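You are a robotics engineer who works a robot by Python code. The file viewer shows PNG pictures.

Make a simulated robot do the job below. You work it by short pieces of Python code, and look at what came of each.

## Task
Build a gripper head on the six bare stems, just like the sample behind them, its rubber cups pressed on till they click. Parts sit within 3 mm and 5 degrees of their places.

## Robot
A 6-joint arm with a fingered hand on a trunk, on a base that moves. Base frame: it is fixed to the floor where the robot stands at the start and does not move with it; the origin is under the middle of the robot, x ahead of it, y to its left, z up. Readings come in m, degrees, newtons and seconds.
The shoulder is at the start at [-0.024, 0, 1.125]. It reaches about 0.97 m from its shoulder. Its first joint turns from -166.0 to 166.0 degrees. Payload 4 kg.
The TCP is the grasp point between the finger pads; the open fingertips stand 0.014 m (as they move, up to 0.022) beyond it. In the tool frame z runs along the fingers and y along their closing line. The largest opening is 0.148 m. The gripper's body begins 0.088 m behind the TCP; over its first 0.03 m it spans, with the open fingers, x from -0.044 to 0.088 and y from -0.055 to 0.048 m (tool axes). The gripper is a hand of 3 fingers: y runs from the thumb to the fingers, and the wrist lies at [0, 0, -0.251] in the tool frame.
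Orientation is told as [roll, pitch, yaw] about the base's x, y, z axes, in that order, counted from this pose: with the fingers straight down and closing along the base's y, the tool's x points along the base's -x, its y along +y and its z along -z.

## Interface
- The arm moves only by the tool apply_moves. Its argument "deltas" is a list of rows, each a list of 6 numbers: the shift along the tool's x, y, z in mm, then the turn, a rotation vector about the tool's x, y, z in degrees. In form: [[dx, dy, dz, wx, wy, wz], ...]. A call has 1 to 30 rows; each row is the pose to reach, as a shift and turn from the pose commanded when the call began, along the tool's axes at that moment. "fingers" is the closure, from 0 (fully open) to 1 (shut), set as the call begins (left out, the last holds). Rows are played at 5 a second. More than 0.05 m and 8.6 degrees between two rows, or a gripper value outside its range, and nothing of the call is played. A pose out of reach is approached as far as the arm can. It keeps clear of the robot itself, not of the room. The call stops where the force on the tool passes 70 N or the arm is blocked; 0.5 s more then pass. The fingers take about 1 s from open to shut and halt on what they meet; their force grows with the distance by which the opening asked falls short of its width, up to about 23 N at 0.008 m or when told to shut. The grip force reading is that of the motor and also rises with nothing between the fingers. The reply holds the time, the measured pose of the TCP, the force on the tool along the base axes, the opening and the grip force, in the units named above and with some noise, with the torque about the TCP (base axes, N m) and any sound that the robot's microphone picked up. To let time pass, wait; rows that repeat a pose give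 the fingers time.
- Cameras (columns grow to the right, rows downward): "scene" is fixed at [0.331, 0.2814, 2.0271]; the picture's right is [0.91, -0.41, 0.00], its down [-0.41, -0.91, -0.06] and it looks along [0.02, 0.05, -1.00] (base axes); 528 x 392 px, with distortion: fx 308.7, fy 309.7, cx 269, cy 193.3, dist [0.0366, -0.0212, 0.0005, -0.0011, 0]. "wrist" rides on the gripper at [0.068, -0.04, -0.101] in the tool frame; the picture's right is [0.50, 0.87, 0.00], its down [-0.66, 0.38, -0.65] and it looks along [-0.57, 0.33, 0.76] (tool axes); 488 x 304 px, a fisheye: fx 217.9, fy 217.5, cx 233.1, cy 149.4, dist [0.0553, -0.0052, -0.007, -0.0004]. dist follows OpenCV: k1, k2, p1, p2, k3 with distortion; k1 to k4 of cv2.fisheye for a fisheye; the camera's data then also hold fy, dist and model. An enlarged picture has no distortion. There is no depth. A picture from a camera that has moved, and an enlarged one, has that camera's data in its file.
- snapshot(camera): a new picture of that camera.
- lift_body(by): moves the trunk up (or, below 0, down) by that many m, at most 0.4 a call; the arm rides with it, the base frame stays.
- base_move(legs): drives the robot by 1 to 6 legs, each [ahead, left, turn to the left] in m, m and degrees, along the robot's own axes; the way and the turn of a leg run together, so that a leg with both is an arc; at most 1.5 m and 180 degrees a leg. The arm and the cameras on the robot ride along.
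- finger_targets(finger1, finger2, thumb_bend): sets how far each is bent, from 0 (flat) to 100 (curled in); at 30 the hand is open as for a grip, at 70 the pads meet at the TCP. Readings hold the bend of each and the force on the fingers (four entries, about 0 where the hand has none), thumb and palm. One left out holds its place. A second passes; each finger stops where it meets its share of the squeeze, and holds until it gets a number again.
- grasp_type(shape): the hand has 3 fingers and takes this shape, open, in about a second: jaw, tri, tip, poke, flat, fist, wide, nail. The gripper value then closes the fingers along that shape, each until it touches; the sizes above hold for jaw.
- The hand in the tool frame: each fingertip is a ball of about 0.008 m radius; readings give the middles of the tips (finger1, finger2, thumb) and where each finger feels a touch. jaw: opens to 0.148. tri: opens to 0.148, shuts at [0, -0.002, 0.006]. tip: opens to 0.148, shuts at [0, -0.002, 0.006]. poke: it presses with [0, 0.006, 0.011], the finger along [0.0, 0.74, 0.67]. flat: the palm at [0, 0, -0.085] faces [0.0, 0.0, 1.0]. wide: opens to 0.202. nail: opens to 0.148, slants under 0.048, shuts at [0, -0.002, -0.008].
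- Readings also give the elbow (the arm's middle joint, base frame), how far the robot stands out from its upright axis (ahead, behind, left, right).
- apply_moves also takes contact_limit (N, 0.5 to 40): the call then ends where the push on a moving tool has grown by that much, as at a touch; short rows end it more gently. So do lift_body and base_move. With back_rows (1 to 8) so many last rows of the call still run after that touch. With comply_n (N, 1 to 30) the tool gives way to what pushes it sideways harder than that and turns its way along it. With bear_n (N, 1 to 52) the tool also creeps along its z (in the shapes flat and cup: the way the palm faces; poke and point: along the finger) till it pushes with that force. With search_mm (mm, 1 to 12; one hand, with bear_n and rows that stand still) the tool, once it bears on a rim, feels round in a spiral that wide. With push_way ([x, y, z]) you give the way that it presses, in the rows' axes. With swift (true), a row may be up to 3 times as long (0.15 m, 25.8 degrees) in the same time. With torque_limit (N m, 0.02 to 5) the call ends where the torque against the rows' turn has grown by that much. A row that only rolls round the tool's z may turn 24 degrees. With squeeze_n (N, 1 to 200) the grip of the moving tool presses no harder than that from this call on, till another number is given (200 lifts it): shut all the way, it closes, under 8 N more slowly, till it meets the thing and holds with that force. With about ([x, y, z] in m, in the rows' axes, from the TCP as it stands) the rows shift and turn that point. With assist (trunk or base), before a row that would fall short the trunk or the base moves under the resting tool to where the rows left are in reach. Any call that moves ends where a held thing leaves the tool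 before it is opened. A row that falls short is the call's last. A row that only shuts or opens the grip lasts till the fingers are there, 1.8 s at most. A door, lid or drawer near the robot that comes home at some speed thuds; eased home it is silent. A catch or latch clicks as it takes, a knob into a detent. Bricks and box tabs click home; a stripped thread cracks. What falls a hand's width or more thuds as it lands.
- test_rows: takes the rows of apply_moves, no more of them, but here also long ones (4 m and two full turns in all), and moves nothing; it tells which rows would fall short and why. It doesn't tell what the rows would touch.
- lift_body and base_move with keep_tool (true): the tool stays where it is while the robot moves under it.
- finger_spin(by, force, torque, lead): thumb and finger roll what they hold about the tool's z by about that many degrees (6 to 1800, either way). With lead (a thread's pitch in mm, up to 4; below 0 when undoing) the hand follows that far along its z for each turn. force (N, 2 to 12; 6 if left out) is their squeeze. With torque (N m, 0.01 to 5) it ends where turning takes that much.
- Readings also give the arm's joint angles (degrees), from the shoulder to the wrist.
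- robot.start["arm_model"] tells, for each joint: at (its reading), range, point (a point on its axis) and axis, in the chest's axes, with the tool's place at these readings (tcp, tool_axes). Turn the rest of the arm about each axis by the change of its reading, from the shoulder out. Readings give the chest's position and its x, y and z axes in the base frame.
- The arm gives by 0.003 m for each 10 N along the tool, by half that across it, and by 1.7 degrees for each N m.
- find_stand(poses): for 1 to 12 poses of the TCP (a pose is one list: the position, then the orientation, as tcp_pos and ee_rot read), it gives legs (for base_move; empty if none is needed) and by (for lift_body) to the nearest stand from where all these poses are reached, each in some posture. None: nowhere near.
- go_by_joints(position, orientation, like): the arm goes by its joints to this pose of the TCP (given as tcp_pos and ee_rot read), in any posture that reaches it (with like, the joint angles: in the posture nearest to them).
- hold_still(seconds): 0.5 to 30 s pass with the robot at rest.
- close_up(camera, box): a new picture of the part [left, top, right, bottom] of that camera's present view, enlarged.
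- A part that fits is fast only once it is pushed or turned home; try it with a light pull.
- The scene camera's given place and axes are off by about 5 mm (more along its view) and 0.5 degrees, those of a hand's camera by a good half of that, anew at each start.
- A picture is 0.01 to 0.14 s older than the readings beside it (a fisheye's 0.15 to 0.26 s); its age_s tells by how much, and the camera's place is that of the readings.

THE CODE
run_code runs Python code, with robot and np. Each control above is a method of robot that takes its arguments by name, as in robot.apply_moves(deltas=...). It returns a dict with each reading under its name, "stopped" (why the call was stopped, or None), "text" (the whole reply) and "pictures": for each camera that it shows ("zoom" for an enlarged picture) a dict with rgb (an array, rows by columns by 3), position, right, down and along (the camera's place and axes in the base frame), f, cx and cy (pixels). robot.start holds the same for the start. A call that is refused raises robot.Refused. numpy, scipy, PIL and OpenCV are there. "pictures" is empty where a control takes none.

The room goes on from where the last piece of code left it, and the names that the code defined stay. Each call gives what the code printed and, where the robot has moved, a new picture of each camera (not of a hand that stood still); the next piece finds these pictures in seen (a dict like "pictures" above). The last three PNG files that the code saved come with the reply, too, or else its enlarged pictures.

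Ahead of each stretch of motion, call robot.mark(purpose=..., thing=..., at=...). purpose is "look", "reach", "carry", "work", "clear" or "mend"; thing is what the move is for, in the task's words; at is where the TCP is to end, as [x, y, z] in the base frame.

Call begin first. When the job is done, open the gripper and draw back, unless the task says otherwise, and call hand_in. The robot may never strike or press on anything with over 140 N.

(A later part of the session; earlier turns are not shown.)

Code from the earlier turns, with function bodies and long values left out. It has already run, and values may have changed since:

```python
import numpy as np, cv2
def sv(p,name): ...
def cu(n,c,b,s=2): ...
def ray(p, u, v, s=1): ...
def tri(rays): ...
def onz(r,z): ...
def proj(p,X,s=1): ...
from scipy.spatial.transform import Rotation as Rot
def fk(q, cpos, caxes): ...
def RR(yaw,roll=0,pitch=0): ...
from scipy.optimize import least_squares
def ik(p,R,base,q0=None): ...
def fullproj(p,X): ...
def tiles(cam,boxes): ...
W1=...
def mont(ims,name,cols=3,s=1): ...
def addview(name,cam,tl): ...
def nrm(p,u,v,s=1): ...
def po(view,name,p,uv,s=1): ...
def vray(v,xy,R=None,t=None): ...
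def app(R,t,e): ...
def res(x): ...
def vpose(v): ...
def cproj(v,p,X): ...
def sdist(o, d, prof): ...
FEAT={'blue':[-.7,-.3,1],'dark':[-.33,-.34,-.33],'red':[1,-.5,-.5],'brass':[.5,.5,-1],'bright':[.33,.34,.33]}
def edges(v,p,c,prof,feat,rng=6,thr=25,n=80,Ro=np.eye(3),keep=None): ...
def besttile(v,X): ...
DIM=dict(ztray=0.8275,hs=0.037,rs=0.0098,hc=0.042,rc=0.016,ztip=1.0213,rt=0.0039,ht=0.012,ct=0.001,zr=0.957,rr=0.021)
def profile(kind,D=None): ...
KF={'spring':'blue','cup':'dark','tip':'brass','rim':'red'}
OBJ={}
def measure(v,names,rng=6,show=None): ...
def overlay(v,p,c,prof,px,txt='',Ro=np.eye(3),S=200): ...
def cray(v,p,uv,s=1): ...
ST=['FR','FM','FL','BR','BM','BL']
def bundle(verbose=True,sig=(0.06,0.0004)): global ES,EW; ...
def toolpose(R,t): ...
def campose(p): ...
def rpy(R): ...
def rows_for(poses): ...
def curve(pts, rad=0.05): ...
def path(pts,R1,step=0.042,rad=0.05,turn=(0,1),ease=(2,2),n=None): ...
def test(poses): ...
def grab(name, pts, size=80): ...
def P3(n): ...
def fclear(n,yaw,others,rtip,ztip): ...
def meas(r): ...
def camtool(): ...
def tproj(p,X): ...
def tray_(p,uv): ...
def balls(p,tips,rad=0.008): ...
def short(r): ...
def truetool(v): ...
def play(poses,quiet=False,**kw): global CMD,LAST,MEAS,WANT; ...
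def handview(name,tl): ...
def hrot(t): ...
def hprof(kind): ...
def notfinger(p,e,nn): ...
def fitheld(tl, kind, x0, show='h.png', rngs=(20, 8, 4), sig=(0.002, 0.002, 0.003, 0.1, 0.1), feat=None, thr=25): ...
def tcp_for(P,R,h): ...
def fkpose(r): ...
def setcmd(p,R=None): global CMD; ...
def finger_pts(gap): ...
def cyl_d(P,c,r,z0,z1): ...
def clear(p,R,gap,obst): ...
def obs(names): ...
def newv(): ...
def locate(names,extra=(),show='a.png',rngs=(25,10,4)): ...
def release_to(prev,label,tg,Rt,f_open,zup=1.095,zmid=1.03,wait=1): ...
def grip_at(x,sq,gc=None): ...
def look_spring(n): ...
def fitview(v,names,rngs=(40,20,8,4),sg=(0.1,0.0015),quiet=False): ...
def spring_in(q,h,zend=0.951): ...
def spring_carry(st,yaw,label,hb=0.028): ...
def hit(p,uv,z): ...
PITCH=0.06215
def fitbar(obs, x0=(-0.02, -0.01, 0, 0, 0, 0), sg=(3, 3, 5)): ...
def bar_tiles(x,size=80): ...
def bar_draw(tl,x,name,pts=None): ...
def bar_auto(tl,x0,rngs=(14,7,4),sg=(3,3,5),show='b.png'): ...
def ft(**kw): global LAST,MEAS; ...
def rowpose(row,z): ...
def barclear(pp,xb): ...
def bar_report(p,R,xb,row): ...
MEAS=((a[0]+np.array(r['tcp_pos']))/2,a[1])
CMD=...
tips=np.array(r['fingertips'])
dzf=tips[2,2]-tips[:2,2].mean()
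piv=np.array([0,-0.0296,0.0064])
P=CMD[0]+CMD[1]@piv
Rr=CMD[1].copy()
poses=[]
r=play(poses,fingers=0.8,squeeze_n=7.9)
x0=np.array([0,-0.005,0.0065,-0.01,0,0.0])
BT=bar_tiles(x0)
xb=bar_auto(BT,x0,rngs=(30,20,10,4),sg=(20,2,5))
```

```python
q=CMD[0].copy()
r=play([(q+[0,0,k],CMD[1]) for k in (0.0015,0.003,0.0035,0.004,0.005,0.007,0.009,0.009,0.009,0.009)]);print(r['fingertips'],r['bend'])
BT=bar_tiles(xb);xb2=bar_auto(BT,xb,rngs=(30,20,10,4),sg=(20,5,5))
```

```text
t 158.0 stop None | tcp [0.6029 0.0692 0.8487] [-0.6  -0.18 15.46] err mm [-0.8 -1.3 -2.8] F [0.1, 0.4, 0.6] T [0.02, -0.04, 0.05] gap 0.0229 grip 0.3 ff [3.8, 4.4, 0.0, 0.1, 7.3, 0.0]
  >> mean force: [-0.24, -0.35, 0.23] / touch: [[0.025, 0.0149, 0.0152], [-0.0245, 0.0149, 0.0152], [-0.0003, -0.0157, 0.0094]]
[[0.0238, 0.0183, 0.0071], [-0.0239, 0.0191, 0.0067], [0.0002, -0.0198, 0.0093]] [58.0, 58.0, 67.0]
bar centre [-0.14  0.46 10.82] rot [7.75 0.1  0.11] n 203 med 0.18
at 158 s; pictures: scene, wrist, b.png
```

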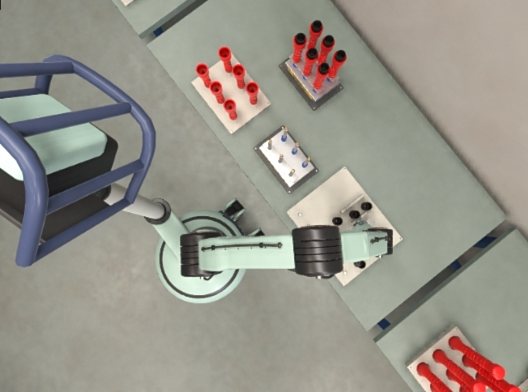

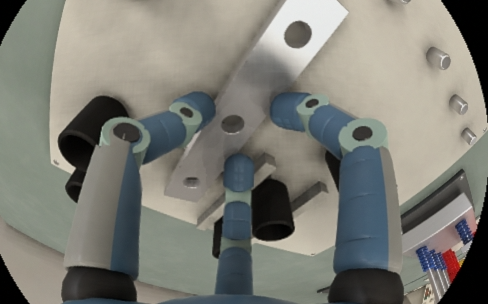

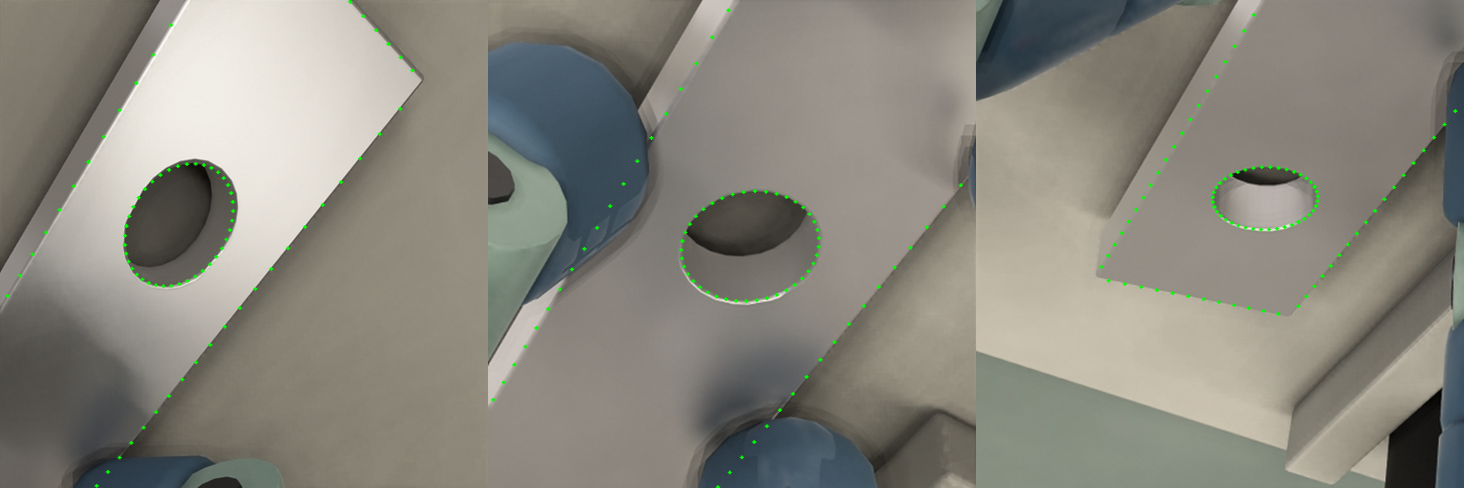

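```python
xb=xb2.copy();setcmd(MEAS[0])
Rbar=Rot.from_rotvec(xb[3:]).as_matrix();yawb=rpy(CMD[1]@Rbar)[2];print(rpy(CMD[1]@Rbar))
bc=CMD[0]+CMD[1]@xb[:3]
Rl=RR(yawb)@Rbar.T;w=Rot.from_matrix(CMD[1].T@Rl).as_rotvec();poses=[]
for s in (0.08,0.22,0.42,0.65,0.85,1,1,1,1,1):
    Rk=CMD[1]@Rot.from_rotvec(w*s).as_matrix();poses.append((bc+[0,0,0.010*s]-Rk@xb[:3],Rk))
r=play(poses);print(r['fingertips'],r['bend'])
BT=bar_tiles(xb);xb2=bar_auto(BT,xb,rngs=(30,20,10,4),sg=(20,5,5))
```

```text
[-8.4464  0.0888 15.1991]
t 160.1 stop None | tcp [0.6043 0.0676 0.8596] [ 7.82 -0.33 15.31] err mm [ 1.  -0.1  1. ] F [-0.4, 0.1, -1.1] T [-0.02, -0.02, -0.03] gap 0.0227 grip 0.6 ff [3.8, 3.8, 0.1, 0.0, 7.4, 0.0]
  >> mean force: [0.0, 0.18, -1.15] / touch: [[0.0247, 0.0145, 0.0163], [-0.0248, 0.0155, 0.0159], [-0.0001, -0.0141, 0.0087]]
[[0.0238, 0.0183, 0.0071], [-0.0239, 0.0191, 0.0067], [0.0002, -0.0198, 0.0093]] [58.0, 58.0, 67.0]
bar centre [-0.15  0.65 11.02] rot [8.66 0.25 0.33] n 208 med 0.18
at 160 s; pictures: scene, wrist, b.png
```

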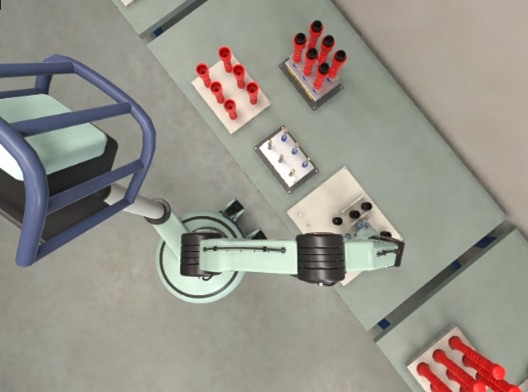

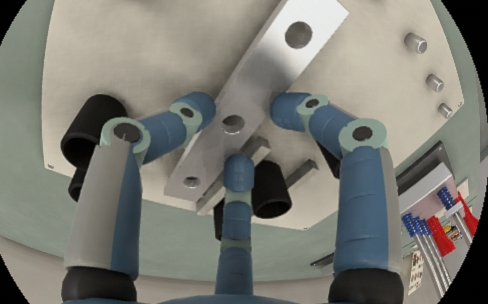

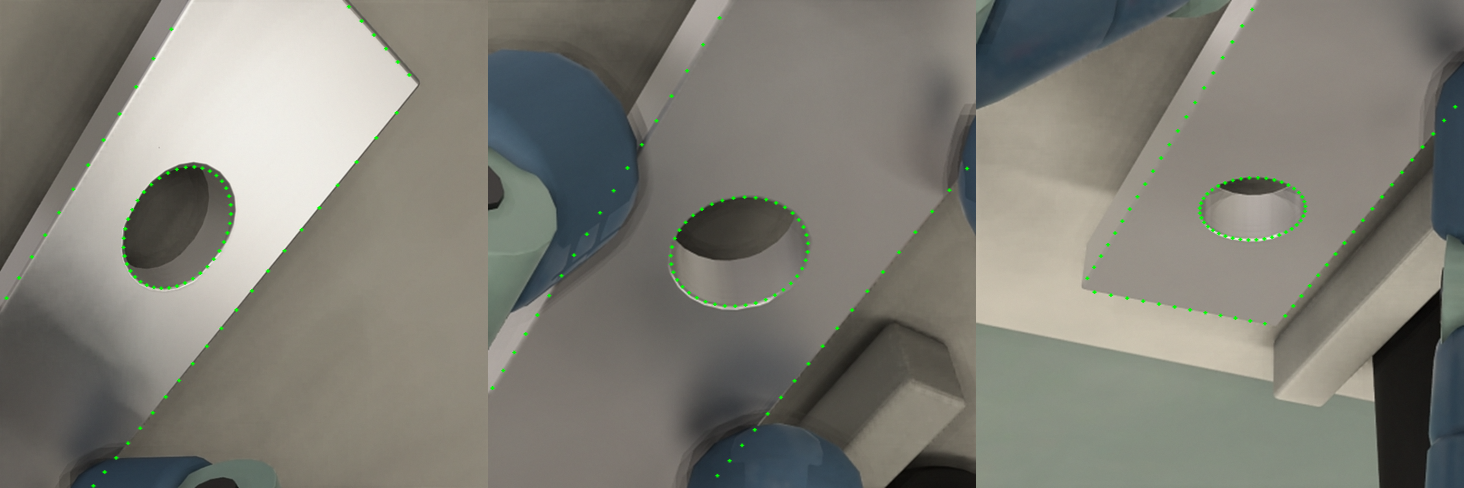

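```python
xb=xb2.copy();Rbar=Rot.from_rotvec(xb[3:]).as_matrix();setcmd(MEAS[0]+[0,0.001,0])
Pc,Rw=rowpose('B',DIM['ztip']+0.008+0.014);Rw=Rw@Rot.from_rotvec([0,0,np.pi]).as_matrix();Rt=Rw@Rbar.T;tg=Pc-Rt@xb[:3];print(tg,rpy(Rt))
robot.mark(purpose='carry',thing='second bar onto the back row of stems',at=[float(tg[0]),float(tg[1]),0.95])
a=CMD[0]
pp=path([[*a[:2],1.0],[*(a[:2]+(tg-a)[:2]*.4),1.085],[*tg[:2],1.08],tg],Rt,rad=0.09,step=0.028,turn=(0.12,0.95),ease=(3,3));print(len(pp))
t=robot.test_rows(deltas=rows_for(pp))['text'];print(t);bcl=barclear(pp,xb);print(bcl)
if t.startswith('every row') and min(bcl)>10:
    r=play(pp);print(r['fingertips'],r['joint angles'])
    v,T,p,R=locate(ST,show='a.png',rngs=(40,20,8,4))
    BT=bar_tiles(xb);xb2=bar_auto(BT,xb,rngs=(14,7,4),sg=(20,5,5))
    def bar_report(p,R,xb,row,order='LMR'):
        Rb=Rot.from_rotvec(xb[3:]).as_matrix();out=[]
        for k,c in zip(order,(PITCH,0,-PITCH)):
            h=p+R@(xb[:3]+Rb@[c,0,0.004]);out.append(OBJ[row+k][1]-h[:2]);print(row+k,'stem-hole mm',(out[-1]*1000).round(1),'bottom over tip',round((h[2]-0.004-DIM['ztip'])*1000,1))
        print('bar rpy',rpy(R@Rb).round(2));return np.array(out)
    dd=bar_report(p,R,xb2,'B','RML')
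```

```text
[0.5246 0.4531 1.053 ] [  8.661   -0.275  103.2354]
22
every row is in reach
fingertips at the last pose, as now bent (base frame): [[0.509, 0.424, 1.049], [0.498, 0.471, 1.049], [0.541, 0.456, 1.041]]
[29, 29, 36, 54, 77, 101, 124, 142, 157, 163, 133, 104, 78, 57, 46, 43, 43, 42, 39, 31, 21, 14]
t 164.9 stop None | tcp [0.524  0.4514 1.0533] [  8.58  -0.13 103.14] err mm [-0.6 -1.6  0.3] F [0.0, 0.4, -1.9] T [0.0, 0.0, 0.01] gap 0.0227 grip 0.5 ff [3.6, 3.7, 0.0, 0.0, 7.2, 0.0]
  >> touch: [[0.0255, 0.015, 0.0161], [-0.0254, 0.0152, 0.0159], [0.0, -0.0142, 0.0099]]
[[0.0238, 0.0183, 0.0071], [-0.0239, 0.0191, 0.0067], [0.0002, -0.0198, 0.0093]] [-11.9, 14.7, 0.0, 101.0, 0.4, 65.3, -168.1]
w27 [-0.06 -0.01 -0.  ] base shift mm [-1.63  2.38  1.13] med 0.18
 true [0.5223 0.4543 1.0546] [  8.58  -0.12 103.17] vs cmd [-2.3  1.2  1.6] vs fk [-0.3  2.5  1.2] seen ['FR', 'FM', 'FL']
bar centre [-0.04  0.77 11.03] rot [10.86  0.57  0.33] n 229 med 0.23
BR stem-hole mm [ 2.3 -1. ] bottom over tip 16.1
BM stem-hole mm [ 2.3 -1.1] bottom over tip 15.6
BL stem-hole mm [ 2.2 -1.1] bottom over tip 15.1
bar rpy [ -2.28   0.47 102.87]
at 165 s; pictures: scene, wrist, a.png, b.png
```

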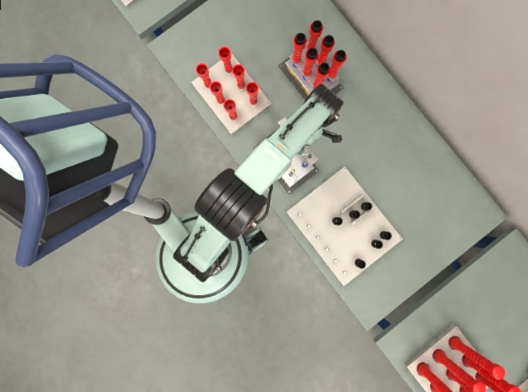

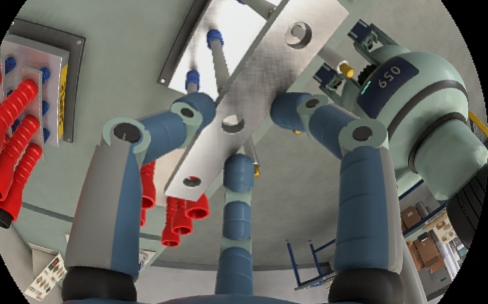

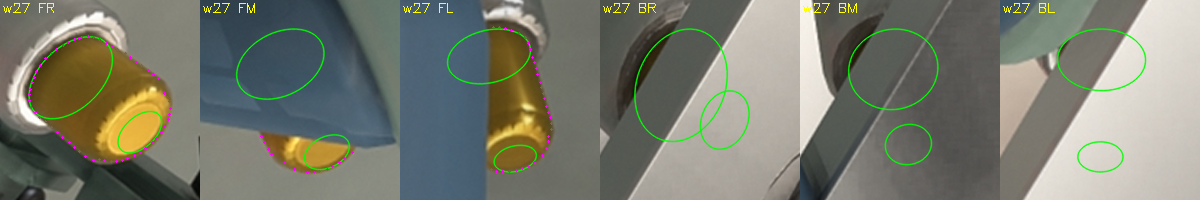

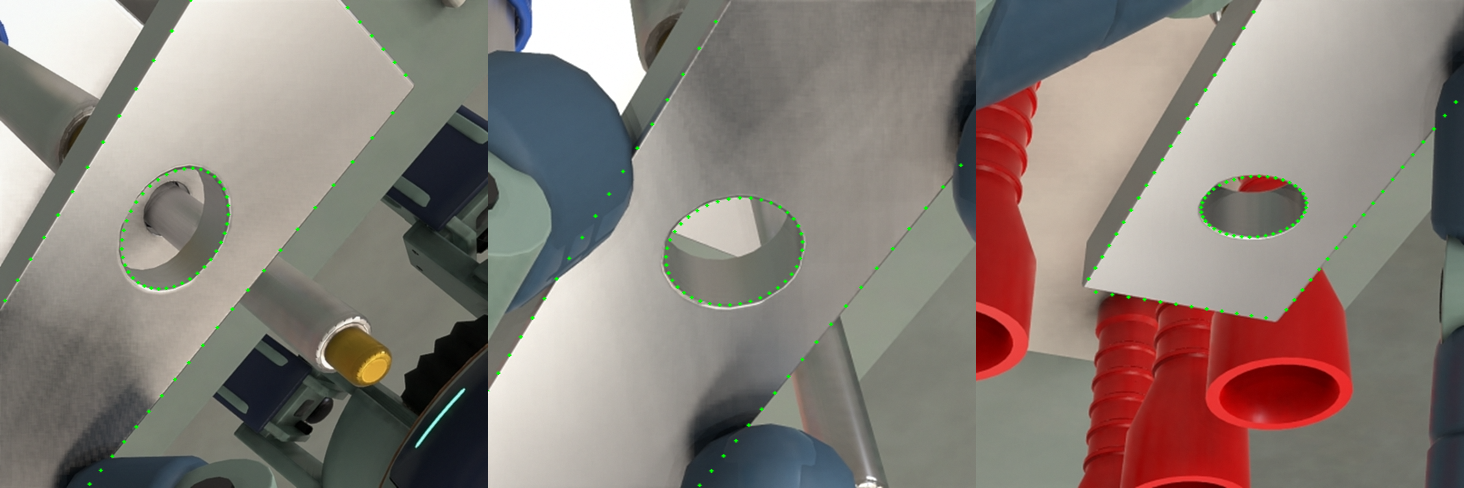

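```python
setcmd(p);q=p+np.r_[dd.mean(0),0]
r=play([(q+[0,0,-k],CMD[1]) for k in (0.003,0.008,0.014,0.020,0.024)],contact_limit=2);print(r['fingertips'],r['bend'])
v,T,p,R=locate(ST,show='a.png')
BT=bar_tiles(xb);xb2=bar_auto(BT,xb2,rngs=(10,6,4),sg=(20,5,5));dd=bar_report(p,R,xb2,'B','RML')
```

```text
t 166.3 stop None | tcp [0.5261 0.4504 1.0286] [  8.56  -0.18 103.15] err mm [ 1.6 -2.8 -1.9] F [-0.2, 0.4, -0.7] T [-0.01, 0.02, 0.01] gap 0.0227 grip 1.0 ff [3.6, 3.7, 0.1, 0.1, 7.2, 0.0]
  >> touch: [[0.0258, 0.0146, 0.0162], [-0.0251, 0.0151, 0.0162], [0.0006, -0.0141, 0.0098]]
[[0.0238, 0.0183, 0.0071], [-0.0239, 0.0191, 0.0067], [0.0002, -0.0198, 0.0093]] [58.0, 58.0, 67.0]
w28 [-0.13 -0.05  0.06] base shift mm [-2.53  3.51  0.26] med 0.28
 true [0.5245 0.4542 1.0291] [  8.59  -0.27 103.11] vs cmd [-0.1  1.  -1.5] vs fk [-1.3  3.4 -0.2] seen ['FR', 'FM', 'FL', 'BR', 'BM', 'BL']
bar centre [-0.05  0.78 11.06] rot [10.46  0.55  0.29] n 226 med 0.28
BR stem-hole mm [ 0.2 -1. ] bottom over tip -9.6
BM stem-hole mm [ 0.1 -1.1] bottom over tip -10.0
BL stem-hole mm [ 0.  -1.1] bottom over tip -10.3
bar rpy [ -1.87   0.3  102.84]
at 166 s; pictures: scene, wrist, a.png, b.png
```

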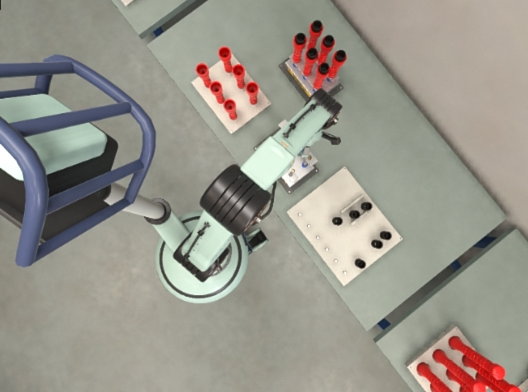

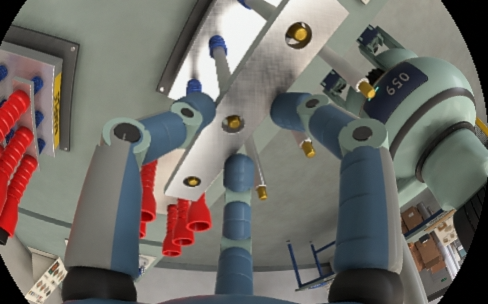

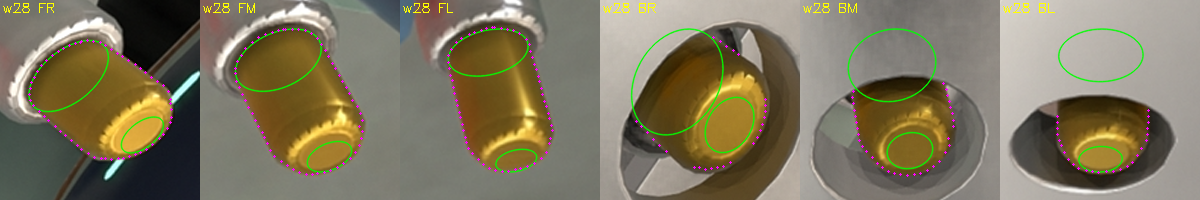

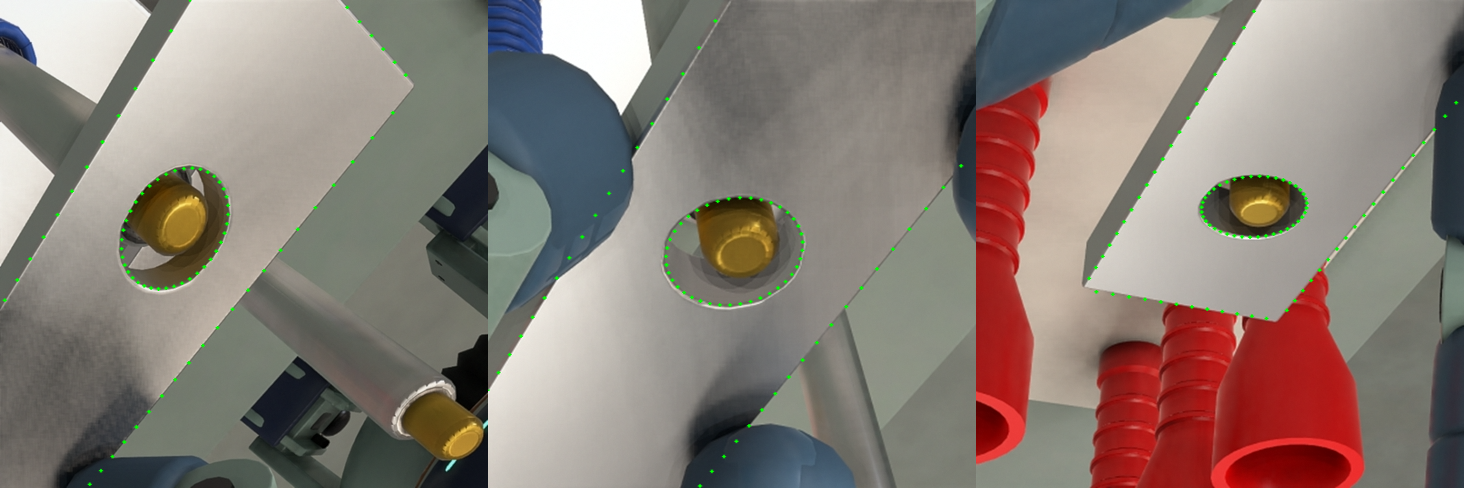

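```python
setcmd(p);q=p+np.r_[dd.mean(0),0]
r=play([(q+[0,0,-k],CMD[1]) for k in (0.0005,0.004,0.010,0.018)],contact_limit=2.5)
if not r['stopped']:
    r=play(path([[*q[:2],0.954]],CMD[1],step=0.014,ease=(1,2)));print(r['fingertips'],r['bend'])
    if not r['stopped']:
        robot.mark(purpose='clear',thing='second bar',at=[float(CMD[0][0]),float(CMD[0][1]),1.07])
        r=play([CMD],fingers=0.6,squeeze_n=12);print(r['fingertips'],r['bend'],r['shape'])
```

```text
t 167.7 stop None | tcp [0.5258 0.4499 1.0102] [  8.59  -0.22 103.12] err mm [ 1.3 -3.3 -0.8] F [-1.8, 0.5, -0.6] T [0.01, 0.01, 0.04] gap 0.0227 grip 0.7 ff [3.6, 4.2, 0.1, 0.1, 7.0, 0.1]
  >> touch: [[0.0252, 0.0152, 0.0158], [-0.025, 0.0151, 0.0161], [-0.0007, -0.0145, 0.0105]]
t 169.2 stop None | tcp [0.526  0.4488 0.9545] [  8.57  -0.21 103.09] err mm [ 1.4 -4.3  0.5] F [-0.2, 0.8, -0.6] T [-0.02, 0.03, 0.0] gap 0.0226 grip 0.0 ff [3.7, 3.6, 0.0, 0.2, 7.2, 0.0]
  >> touch: [[0.0245, 0.015, 0.0161], [-0.0258, 0.0147, 0.0157], [0.0, -0.0148, 0.0096]]
[[0.0238, 0.0183, 0.0071], [-0.0239, 0.0191, 0.0067], [0.0002, -0.0198, 0.0093]] [58.0, 58.0, 67.0]
t 170.2 stop None | tcp [0.5259 0.4486 0.9547] [  8.6   -0.18 103.09] err mm [ 1.3 -4.6  0.7] F [0.0, 0.5, 0.0] T [0.01, -0.03, -0.02] gap 0.0585 grip 0.1 ff [0.1, 0.0, 0.0, 0.0, 0.0, 0.0]
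  >> mean force: [-0.14, 0.2, -0.46]
[[0.0327, 0.0191, 0.0057], [-0.0312, 0.0195, 0.0064], [0.0003, -0.0361, 0.0058]] [54.0, 54.0, 54.0] jaw
at 170 s; pictures: scene, wrist
```

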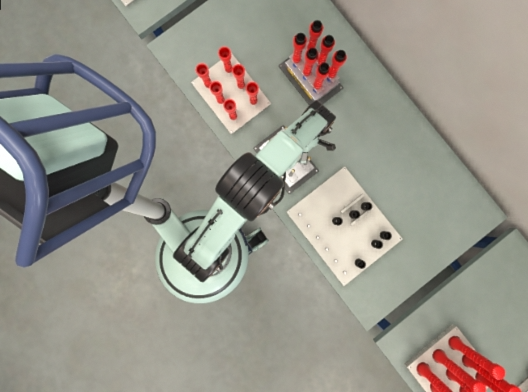

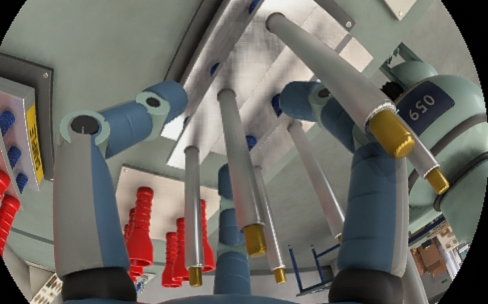

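```python
H=DIM['zr']-DIM['ztray'];print(H)
par=np.array([0.013,0.011,0.0118,0.070,0.100])
def slv(par): return [(0,par[0]),(par[1],par[0]),(par[1]+.0005,par[2]),(par[3],par[2]),(par[4],DIM['rr']),(H,DIM['rr'])]
use=[('w1',W1[7],'r0'),('w1',W1[9],'r3'),('w1',W1[9],'r4'),('w1',W1[10],'r3'),('w1',W1[10],'r5')]
for rng in (10,5,3):
    E=[(v,n,)+edges(v,p,np.r_[OBJ[n][1],DIM['ztray']],slv(par),'red',rng=rng,n=200) for v,p,n in use]
    def f(y):
        o=[]
        for v,n,e,px in E:
            R,t=vpose(v);o.append(sdist(t-np.r_[OBJ[n][1],DIM['ztray']],np.c_[e,np.ones(len(e))]@R.T,slv(y))/0.0004)
        return np.concatenate(o)
    par=least_squares(f,par,loss='cauchy',x_scale=0.001).x
print(par);SLEEVE=slv(par);KF['sleeve']='red'
mont([overlay(v,p,np.r_[OBJ[n][1],DIM['ztray']],SLEEVE,e[3],S=400) for (v,p,n),e in zip(use,E)],'a.png',3)
TAB=12.95
def ang_clear(c,z,gap,obst,yaws): return np.array([clear(np.r_[c,z],RR(y),gap,obst)*1000 for y in yaws]).round(0)
yaws=np.arange(-47,74,10);print('      ',yaws)
RS=['r%d'%i for i in range(6)]
order=list(zip(['r3','r0','r4','r1','r5','r2'],['BR','BM','BL','FR','FM','FL']))
for k,(n,st) in enumerate(order):
    o1=[(OBJ[m][1],DIM['rr'],DIM['zr']-.03,DIM['zr']) for m,_ in order[k+1:]]
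    o2=[(OBJ[m][1],DIM['rr'],1.0,1.032) for _,m in order[:k]]+[(OBJ[m][1],.006,0.9,DIM['ztip']) for _,m in order[k+1:]]
    if o1: print(n,'pick ',ang_clear(OBJ[n][1],DIM['zr']-0.005,0.058,o1,yaws))
    print(st,'place',ang_clear(OBJ[st][1],1.032-0.005,0.052,o2,yaws))
```

```text
0.12544413746485972
[0.0151 0.0098 0.014  0.079  0.1018]
       [-47 -37 -27 -17  -7   3  13  23  33  43  53  63  73]
r3 pick  [ 0.  2.  6. 13. 21. 29. 30. 23. 19. 13.  6.  2.  0.]
BR place [ 8.  9. 13. 19. 26. 30. 24. 18. 14. 13. 13.  9.  8.]
r0 pick  [ 0.  2.  6. 13. 21. 29. 37. 29. 21. 13.  6.  2.  0.]
BM place [  8.   9.   7.   0.  -6. -10. -11. -10.  -6.   0.   8.   9.   8.]
r4 pick  [ 0.  2.  6. 13. 21. 29. 30. 23. 19. 13.  6.  2.  0.]
BL place [ 22.  15.   8.   0.  -6. -10. -11. -10.  -6.   0.   8.  15.  22.]
r1 pick  [ 0.  2.  6. 13. 21. 29. 37. 29. 21. 13.  6.  2.  0.]
FR place [ 5. -2. -6. -7. -6. -2.  5. 12. 14. 17. 13.  9.  5.]
r5 pick  [30. 38. 46. 54. 46. 37. 30. 23. 19. 17. 19. 23. 30.]
FM place [  5.  -1.  -6.  -7.  -6. -10. -11. -10.  -6.   0.   7.   9.   5.]
FL place [  5.  -1.  -6.  -7.  -6. -10. -11. -10.  -6.   0.   8.  12.   5.]
at 170 s; pictures: a.png
```

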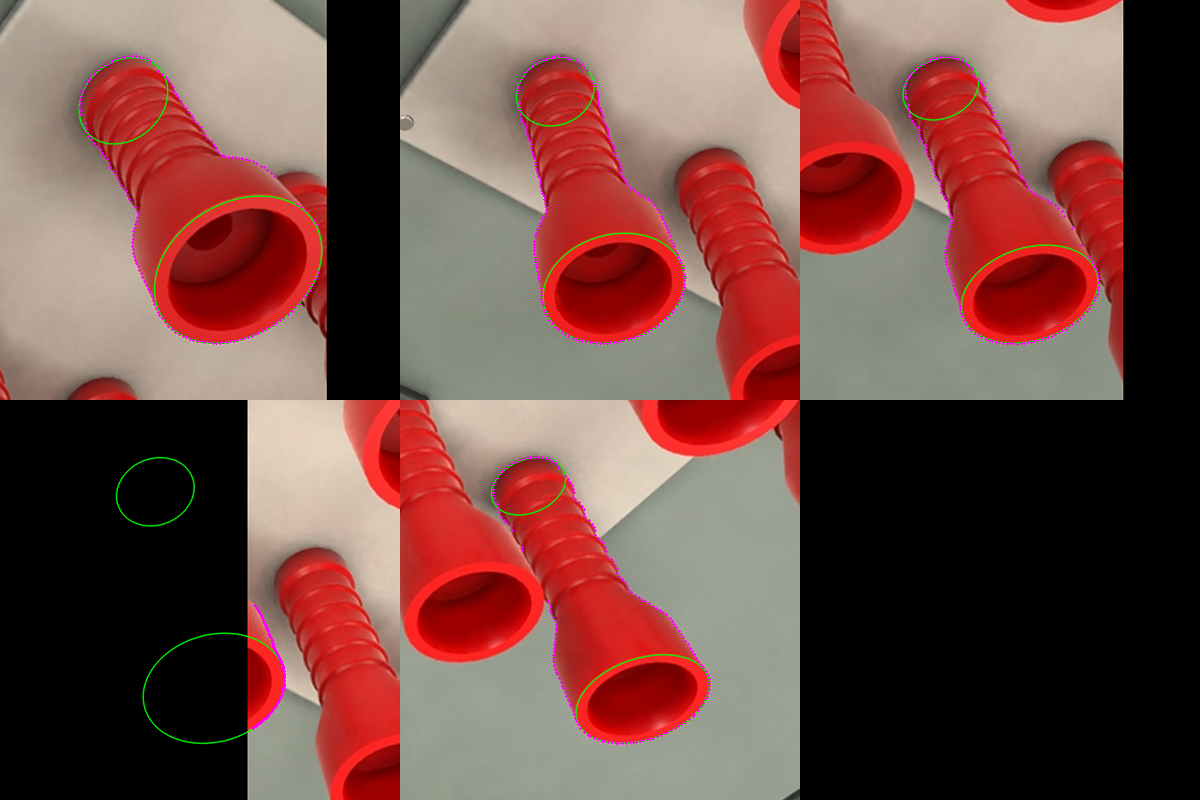

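```python
Rt=RR(13);ZR=DIM['zr']-0.011+0.006
tg=np.r_[OBJ['r0'][1],ZR]
robot.mark(purpose='reach',thing='first red sleeve',at=[float(v) for v in tg])
a=CMD[0];pp=path([[*a[:2],1.10],[*(tg[:2]+[0.015,-0.04]),1.07],tg+[0,0,0.032]],Rt,rad=0.05,turn=(0.22,0.97),ease=(2,3),step=0.04)
ob=[(OBJ[n][1],0.006,0.85,DIM['ztip']) for n in ST];print([round(clear(p,R,0.06,ob)*1000) for p,R in pp])
t=robot.test_rows(deltas=rows_for(pp))['text'];print(t)
if t.startswith('every row'):
    r=play(pp)
    v,T,p,R=locate(RS,show='a.png',rngs=(40,20,8,4))
    cu('c','scene',[245,125,333,190],2);
```

```text
[5, 9, 15, 31, 50, 61, 55, 50, 53, 67, 80, 93, 102, 110, 117, 122, 125]
every row is in reach
fingertips at the last pose, as now bent (base frame): [[0.337, 0.694, 0.974], [0.4, 0.709, 0.974], [0.382, 0.647, 0.974]]
t 174.1 stop None | tcp [0.3738 0.6827 0.981 ] [ 0.09 -0.31 13.08] err mm [ 1.8 -3.7  0.8] F [0.6, 0.5, 0.4] T [0.0, 0.02, -0.01] gap 0.0585 grip 0.2 ff [0.0, 0.0, 0.1, 0.0, 0.0, 0.0]
w29 [-0.03 -0.02  0.01] base shift mm [-0.39  4.14 -1.  ] med 0.26
 true [0.3732 0.6864 0.98  ] [ 0.08 -0.34 13.04] vs cmd [ 1.2  0.  -0.3] vs fk [ 0.4  4.  -2. ] seen ['r0', 'r1', 'r3', 'r4', 'r5']
at 174 s; pictures: scene, wrist, a.png, c.png
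```

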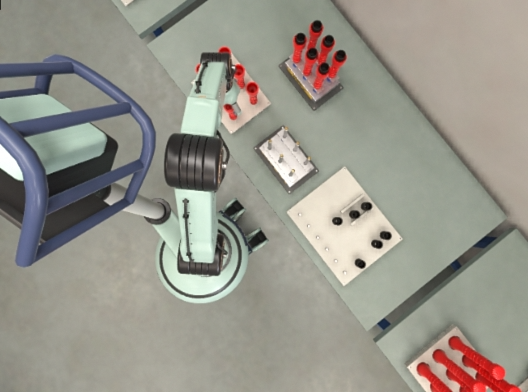

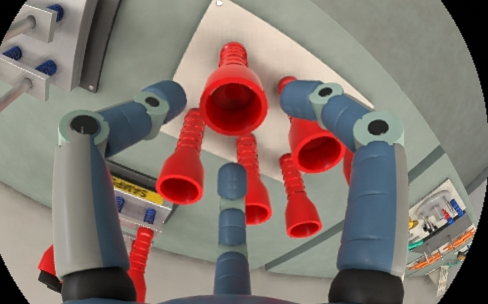

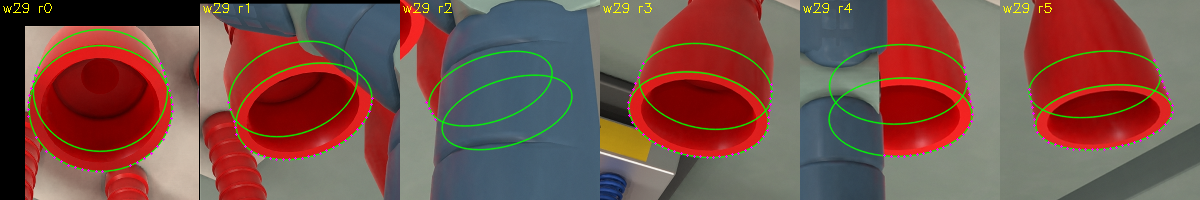

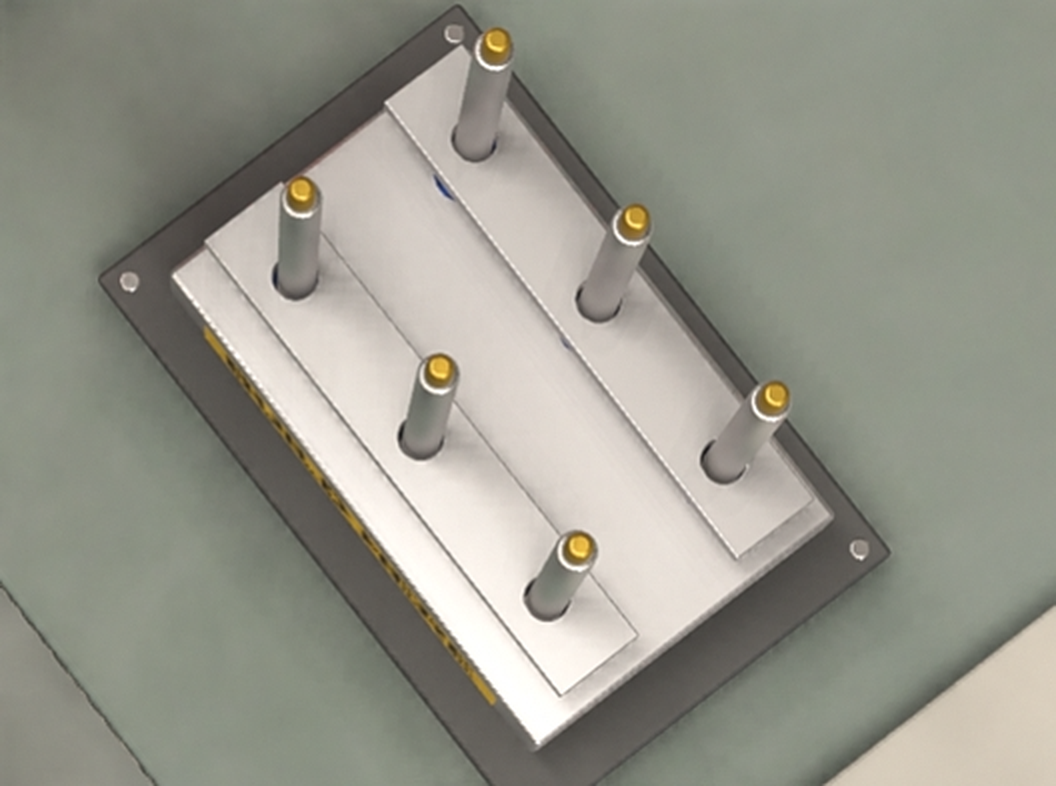

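```python
def hand_tiles(pts,sizes):
    R,t=camtool();base=dict(seen['wrist']);base.update(position=t,right=R[:,0],down=R[:,1],along=R[:,2]);bx=[]
    for X,s in zip(pts,sizes):
        u=fullproj(base,np.array(X))[0];a=int(np.clip(u[0]-s/2,0,488-s));b=int(np.clip(u[1]-s/2,0,304-s));bx.append([a,b,a+s,b+s])
    return tiles('wrist',bx)
def look_sleeve(x0,show='b.png',rngs=(25,10,4),sig=(0.003,0.003,0.003,0.05,0.05)):
    T=hand_tiles([[0,0,x0[2]],[0,0,x0[2]+0.095]],[125,70])
    x,bot=fitheld(T,'sleeve',x0,show=None,rngs=rngs,sig=sig,thr=40)
    ims=[]
    for p in T:
        im=p['rgb'].copy();an=np.linspace(0,2*np.pi,50)
        for z,rr in hprof('sleeve'):
            if z in (hprof('sleeve')[0][0],0):
                q=tproj(p,np.stack([rr*np.cos(an),rr*np.sin(an),z+0*an],1)@hrot(x[3:]).T+x[:3]);cv2.polylines(im,[np.round(q*16).astype(np.int32)],False,(0,255,0),1,cv2.LINE_AA,4)
        ims.append(im)
    mont(ims,show,2);return x,bot
setcmd(p);GS=np.array([0.0003,-0.0005,0]);tg=tcp_for([*OBJ['r0'][1],ZR],RR(13),GS)
r=play(path([tg],RR(13),step=0.014,ease=(1,2)),fingers=0.63,contact_limit=4)
x,bot=look_sleeve([0,0,-0.005,0,0],show='a.png')
if not r['stopped'] and np.linalg.norm(x[:2]-GS[:2])<0.002:
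    r=play([CMD],fingers=1.0,squeeze_n=7.9);print(r['fingertips'])
    x,bot=look_sleeve(x)
```

```text
t 175.7 stop None | tcp [0.3724 0.6831 0.949 ] [ 0.11 -0.29 13.14] err mm [ 0.2 -3.8  0.8] F [0.5, 0.7, -0.6] T [-0.02, -0.01, 0.01] gap 0.0546 grip 0.1 ff [0.0, 0.1, 0.0, 0.0, 0.0, 0.0]
sleeve top [ 0.85 -0.78 -3.08] bottom [ -1.31   0.23 122.34] tilt [-0.46 -0.99] n 181 med 0.7
t 176.8 stop None | tcp [0.3723 0.6832 0.9492] [ 0.12 -0.35 13.14] err mm [ 0.2 -3.7  0.9] F [1.7, 0.2, 0.3] T [0.0, -0.01, 0.03] gap 0.0422 grip 8.3 ff [5.1, 4.7, 0.1, 0.1, 5.5, 0.0]
  >> mean force: [-0.05, 0.02, 0.25] / touch: [[0.0201, 0.0101, 0.0062], [-0.0184, 0.0103, 0.0067], [0.0, -0.0225, 0.0059]]
[[0.0236, 0.0139, 0.0053], [-0.0241, 0.0144, 0.0058], [-0.0002, -0.0289, 0.0061]]
sleeve top [ 1.1  -1.1  -5.49] bottom [ -1.12   0.48 119.92] tilt [-0.72 -1.01] n 163 med 0.52
at 177 s; pictures: scene, wrist, a.png, b.png
```

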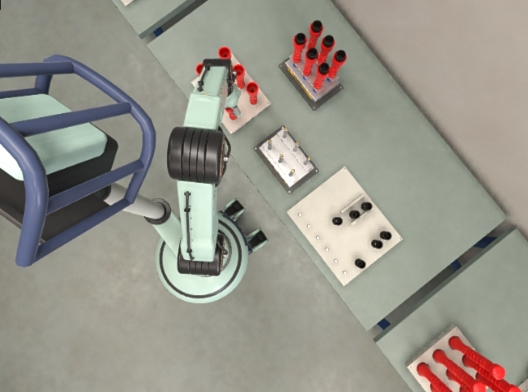

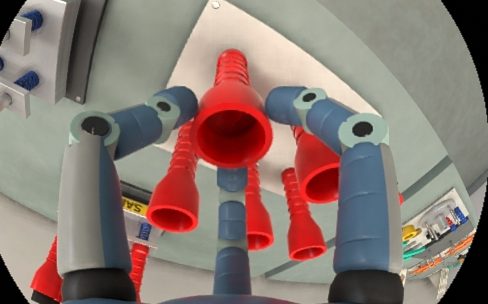

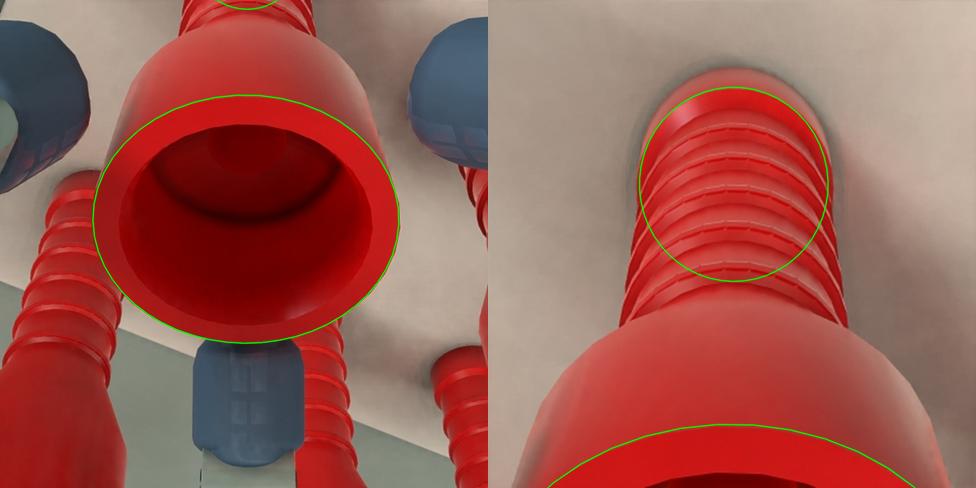

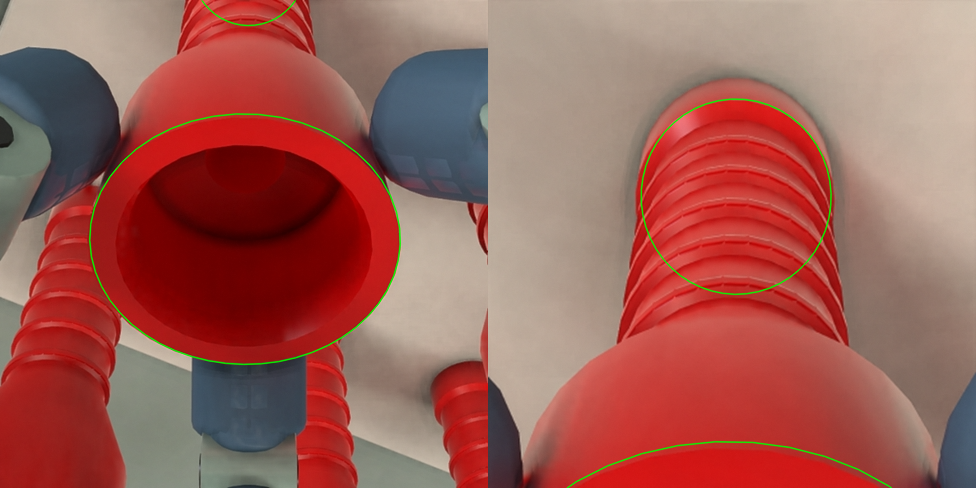

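```python
src=open('lib1.py').read()
i=src.index('def edges');j=src.index('def besttile')
e=src[i:j].replace("F=gaussian_filter(p['rgb'].astype(float)@np.array(FEAT[feat]),0.8)","F=gaussian_filter(featimg(p['rgb'].astype(float),feat),0.8)")
def featimg(a,feat):
    if feat=='redc': return np.clip((a[...,0]-a[...,1])/(a[...,0]+20)*400,50,150)
    return a@np.array(FEAT[feat])
exec(e);KF['sleeve']='redc'
x,bot=look_sleeve([0.001,-0.001,-0.0055,0,0])
```

```text
sleeve top [ 0.89 -0.94 -6.02] bottom [  1.52  -1.3  119.42] tilt [0.16 0.29] n 183 med 0.33
at 177 s; pictures: b.png
```

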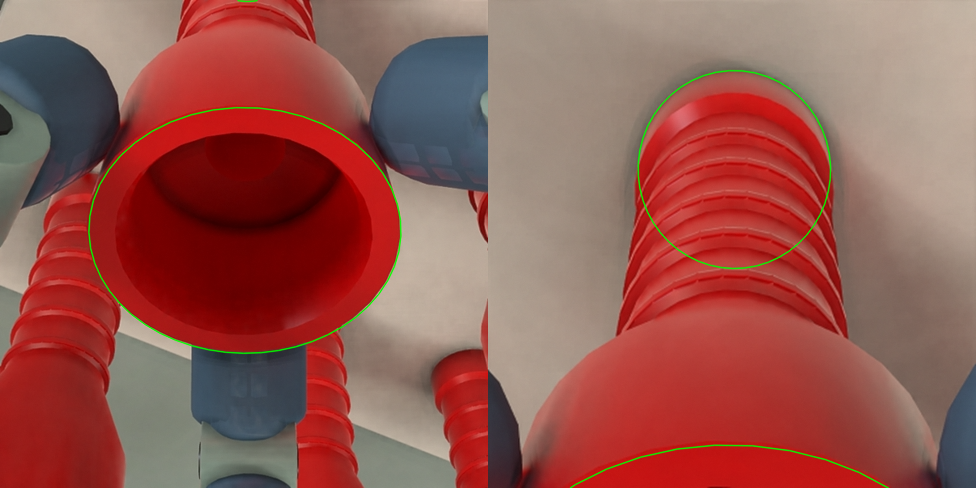

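```python
PLACED=[];LEFT=list(RS)
def world_obs():
    o=[(OBJ[n][1],0.006,0.85,DIM['ztip']) for n in ST]+[(OBJ[n][1],DIM['rr'],0.9,1.034) for n in PLACED]+[(OBJ[n][1],DIM['rr'],0.83,DIM['zr']) for n in LEFT]
    o+=[(OBJ[n][1],0.035,0.82,0.908) for n in ST]
    return o
def sleeveclear(pp,x):
    zs=np.linspace(0,-H,14);pr=np.array(hprof('sleeve'));rs=np.interp(zs,pr[:,0],pr[:,1]);A=x[:3]+np.outer(zs,hrot(x[3:])[:,2]);out=[]
    for p,R in pp:
        P=A@R.T+p;out.append(round(min(cyl_d(P,c,r+rs,z0,z1).min() for c,r,z0,z1 in world_obs())*1000))
    return out
def sleeve_carry(n,st,yaw,label,x,bot):
    LEFT.remove(n)
    Rt=RR(yaw);tg=tcp_for([*OBJ[st][1],DIM['ztip']+0.014],Rt,bot)
    robot.mark(purpose='carry',thing=label,at=[float(tg[0]),float(tg[1]),1.027])
    a=CMD[0];u=np.r_[tg[:2]-a[:2],0];L=np.linalg.norm(u);u/=L;zt=1.178
    pts=[[*a[:2],a[2]+0.075],np.r_[tg[:2],zt]-u*min(0.16,L*0.72),[*tg[:2],zt],tg]
    pp=path(pts,Rt,rad=0.05,turn=(0.15,0.9),ease=(3,3),step=0.038);cl=sleeveclear(pp,x);print(cl)
    t=robot.test_rows(deltas=rows_for(pp))['text']
    assert t.startswith('every row') and min(cl)>9,t
    return play(pp)
def sleeve_align(st,x,names=None):
    names=names or [n for n in ST if n not in PLACED and n!=st]
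    v,T,p,R=locate(names,show='a.png',rngs=(35,15,6,4))
    x,bot=look_sleeve(x)
    B=p+R@bot;Tp=p+R@x[:3];d=np.r_[OBJ[st][1]-B[:2],0]
    print(' correction mm',(d*1000).round(1),'top-bottom mm',((Tp-B)[:2]*1000).round(1),'height over tip',round(B[2]-DIM['ztip'],4))
    return p,R,x,bot
sleeve_carry('r0','BL',13,'first red sleeve onto the back left stem',x,bot)
p,R,x,bot=sleeve_align('BL',x)
```

```text
[36, 38, 46, 52, 57, 66, 87, 110, 95, 72, 47, 34, 22, 14]
t 180.1 stop None | tcp [0.5096 0.5118 1.1543] [-0.06 -0.1  13.08] err mm [-0.  -3.1  0.7] F [-1.1, -1.1, -0.6] T [0.01, 0.0, -0.01] gap 0.0422 grip 8.2 ff [6.3, 5.7, 0.1, 0.0, 6.9, 0.0]
  >> touch: [[0.0183, 0.0094, 0.0058], [-0.0183, 0.0101, 0.006], [-0.0003, -0.0236, 0.0054]]
w30 [-0.06  0.09  0.01] base shift mm [ 0.73  2.91 -1.35] med 0.22
 true [0.5096 0.5146 1.1536] [-0.02 -0.11 13.1 ] vs cmd [ 0.  -0.3 -0.1] vs fk [ 0.5  3.6 -0.9] seen ['FL', 'BR', 'BM']
sleeve top [ 0.39 -1.13 -6.54] bottom [  1.74  -0.51 118.89] tilt [-0.28  0.62] n 193 med 0.29
 correction mm [ 0.1 -0.4  0. ] top-bottom mm [ 1.2 -0.3] height over tip 0.0144
at 180 s; pictures: scene, wrist, a.png, b.png
```

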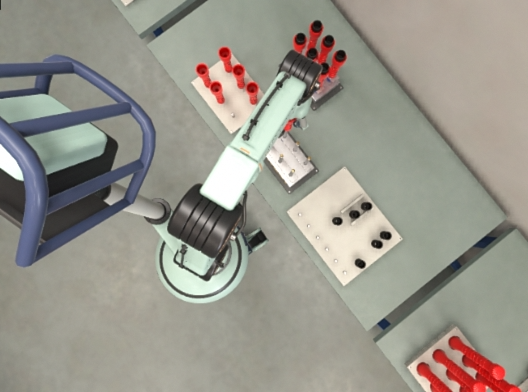

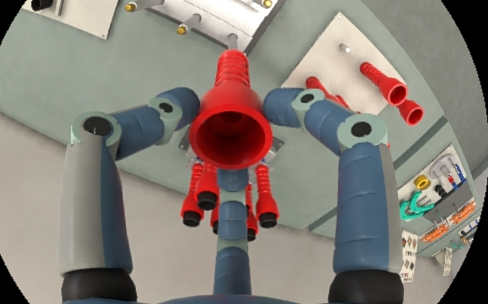

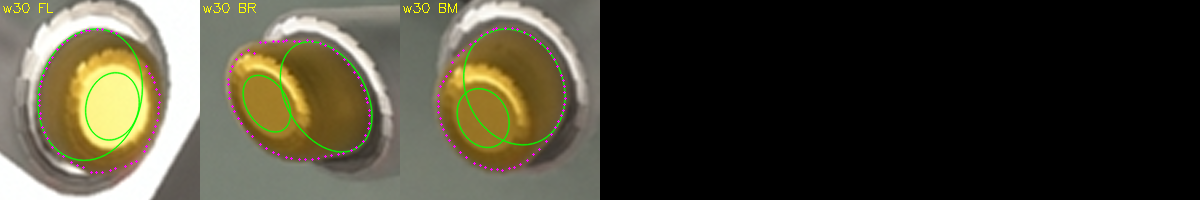

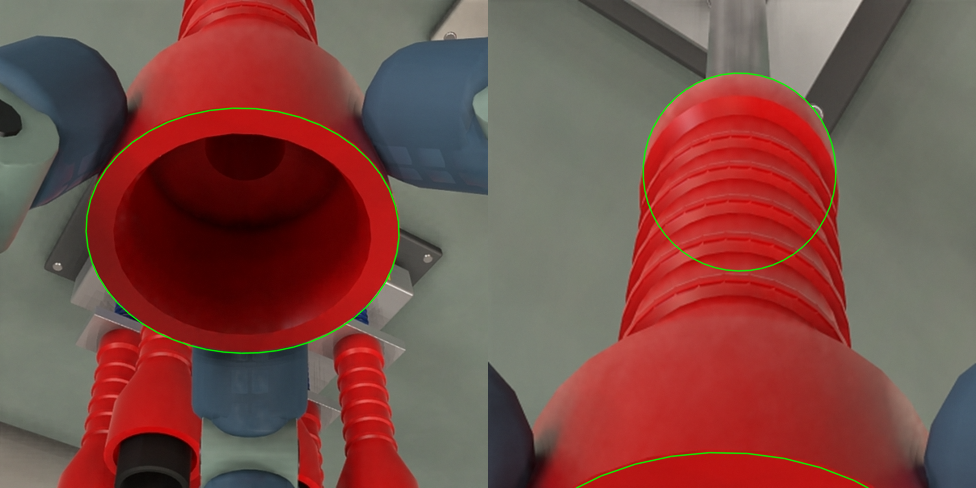

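```python
def sleeve_in(st,p,R,x,bot,zbar=0.904,slow=0.012):
    setcmd(p);c=np.r_[OBJ[st][1],0];B=p+R@bot;Tp=p+R@(x[:3]+[0,0,0.03]);h=B[2]-DIM['ztip']
    q=p+np.r_[(c-B)[:2],0];q2=p+np.r_[(c-(Tp*.7+B*.3))[:2],0]
    r=play([(q+[0,0,-k],CMD[1]) for k in (h*.45,h+0.005,h+0.018)],contact_limit=4)
    if r['stopped']: return False
    zend=zbar+(p-B)[2]
    r=play(path([[*q2[:2],zend+slow]],CMD[1],step=0.024,ease=(1,2)))
    if r['stopped']: return False
    r=play([(np.r_[q2[:2],zend+k],CMD[1]) for k in np.arange(slow-0.004,-0.0101,-0.004)],contact_limit=3)
    print(' bottom z at stop (readings)',MEAS[0][2]-(p-B)[2])
    setcmd(np.r_[q2[:2],MEAS[0][2]],R=RR(rpy(CMD[1])[2]))
    return True
ok=sleeve_in('BL',p,R,x,bot)
x,bot=look_sleeve(x)
```

```text
t 181.9 stop None | tcp [0.5087 0.5111 1.1218] [-0.05 -0.09 13.08] err mm [-1.1 -3.   0.6] F [0.0, -0.5, -0.6] T [0.01, 0.01, -0.02] gap 0.0419 grip 7.4 ff [5.8, 5.8, 0.1, 0.0, 7.5, 0.0]
  >> touch: [[0.0195, 0.0097, 0.0059], [-0.0188, 0.0096, 0.0058], [0.0001, -0.0232, 0.0063]]
t 183.3 stop None | tcp [0.5097 0.5129 1.035 ] [ 0.02 -0.13 13.14] err mm [ 0.8 -1.5  0.1] F [-0.8, -0.1, -0.2] T [0.01, 0.01, 0.05] gap 0.0417 grip 8.4 ff [6.2, 5.7, 0.0, 0.0, 7.7, 0.0]
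  >> touch: [[0.0201, 0.0095, 0.0057], [-0.0194, 0.0102, 0.0059], [0.0002, -0.0238, 0.0056]]
t 184.5 stop stopped in row 3: the force on the tool changed by as much as was asked; the commanded pose now lies on the row's line, as far along as the tool got | tcp [0.5096 0.5115 1.0293] [-0.04 -0.11 13.1 ] err mm [ 0.8 -2.9 14.4] F [-0.4, -0.4, 1.7] T [-0.02, 0.03, 0.01] gap 0.0418 grip 8.2 ff [6.4, 6.2, 0.0, 0.0, 8.2, 0.0]
  >> touch: [[0.0188, 0.0102, 0.0061], [-0.0188, 0.0095, 0.0066], [0.0002, -0.0241, 0.0064]] / stopped in row 3: the force on the tool changed by as much as was asked; the commanded pose now lies on the row's line, as far along as the tool got
 bottom z at stop (readings) 0.9103867714834322
sleeve top [ 0.74 -1.18 -6.64] bottom [  1.59  -1.07 118.8 ] tilt [-0.05  0.39] n 203 med 0.3
at 184 s; pictures: scene, wrist, b.png
```

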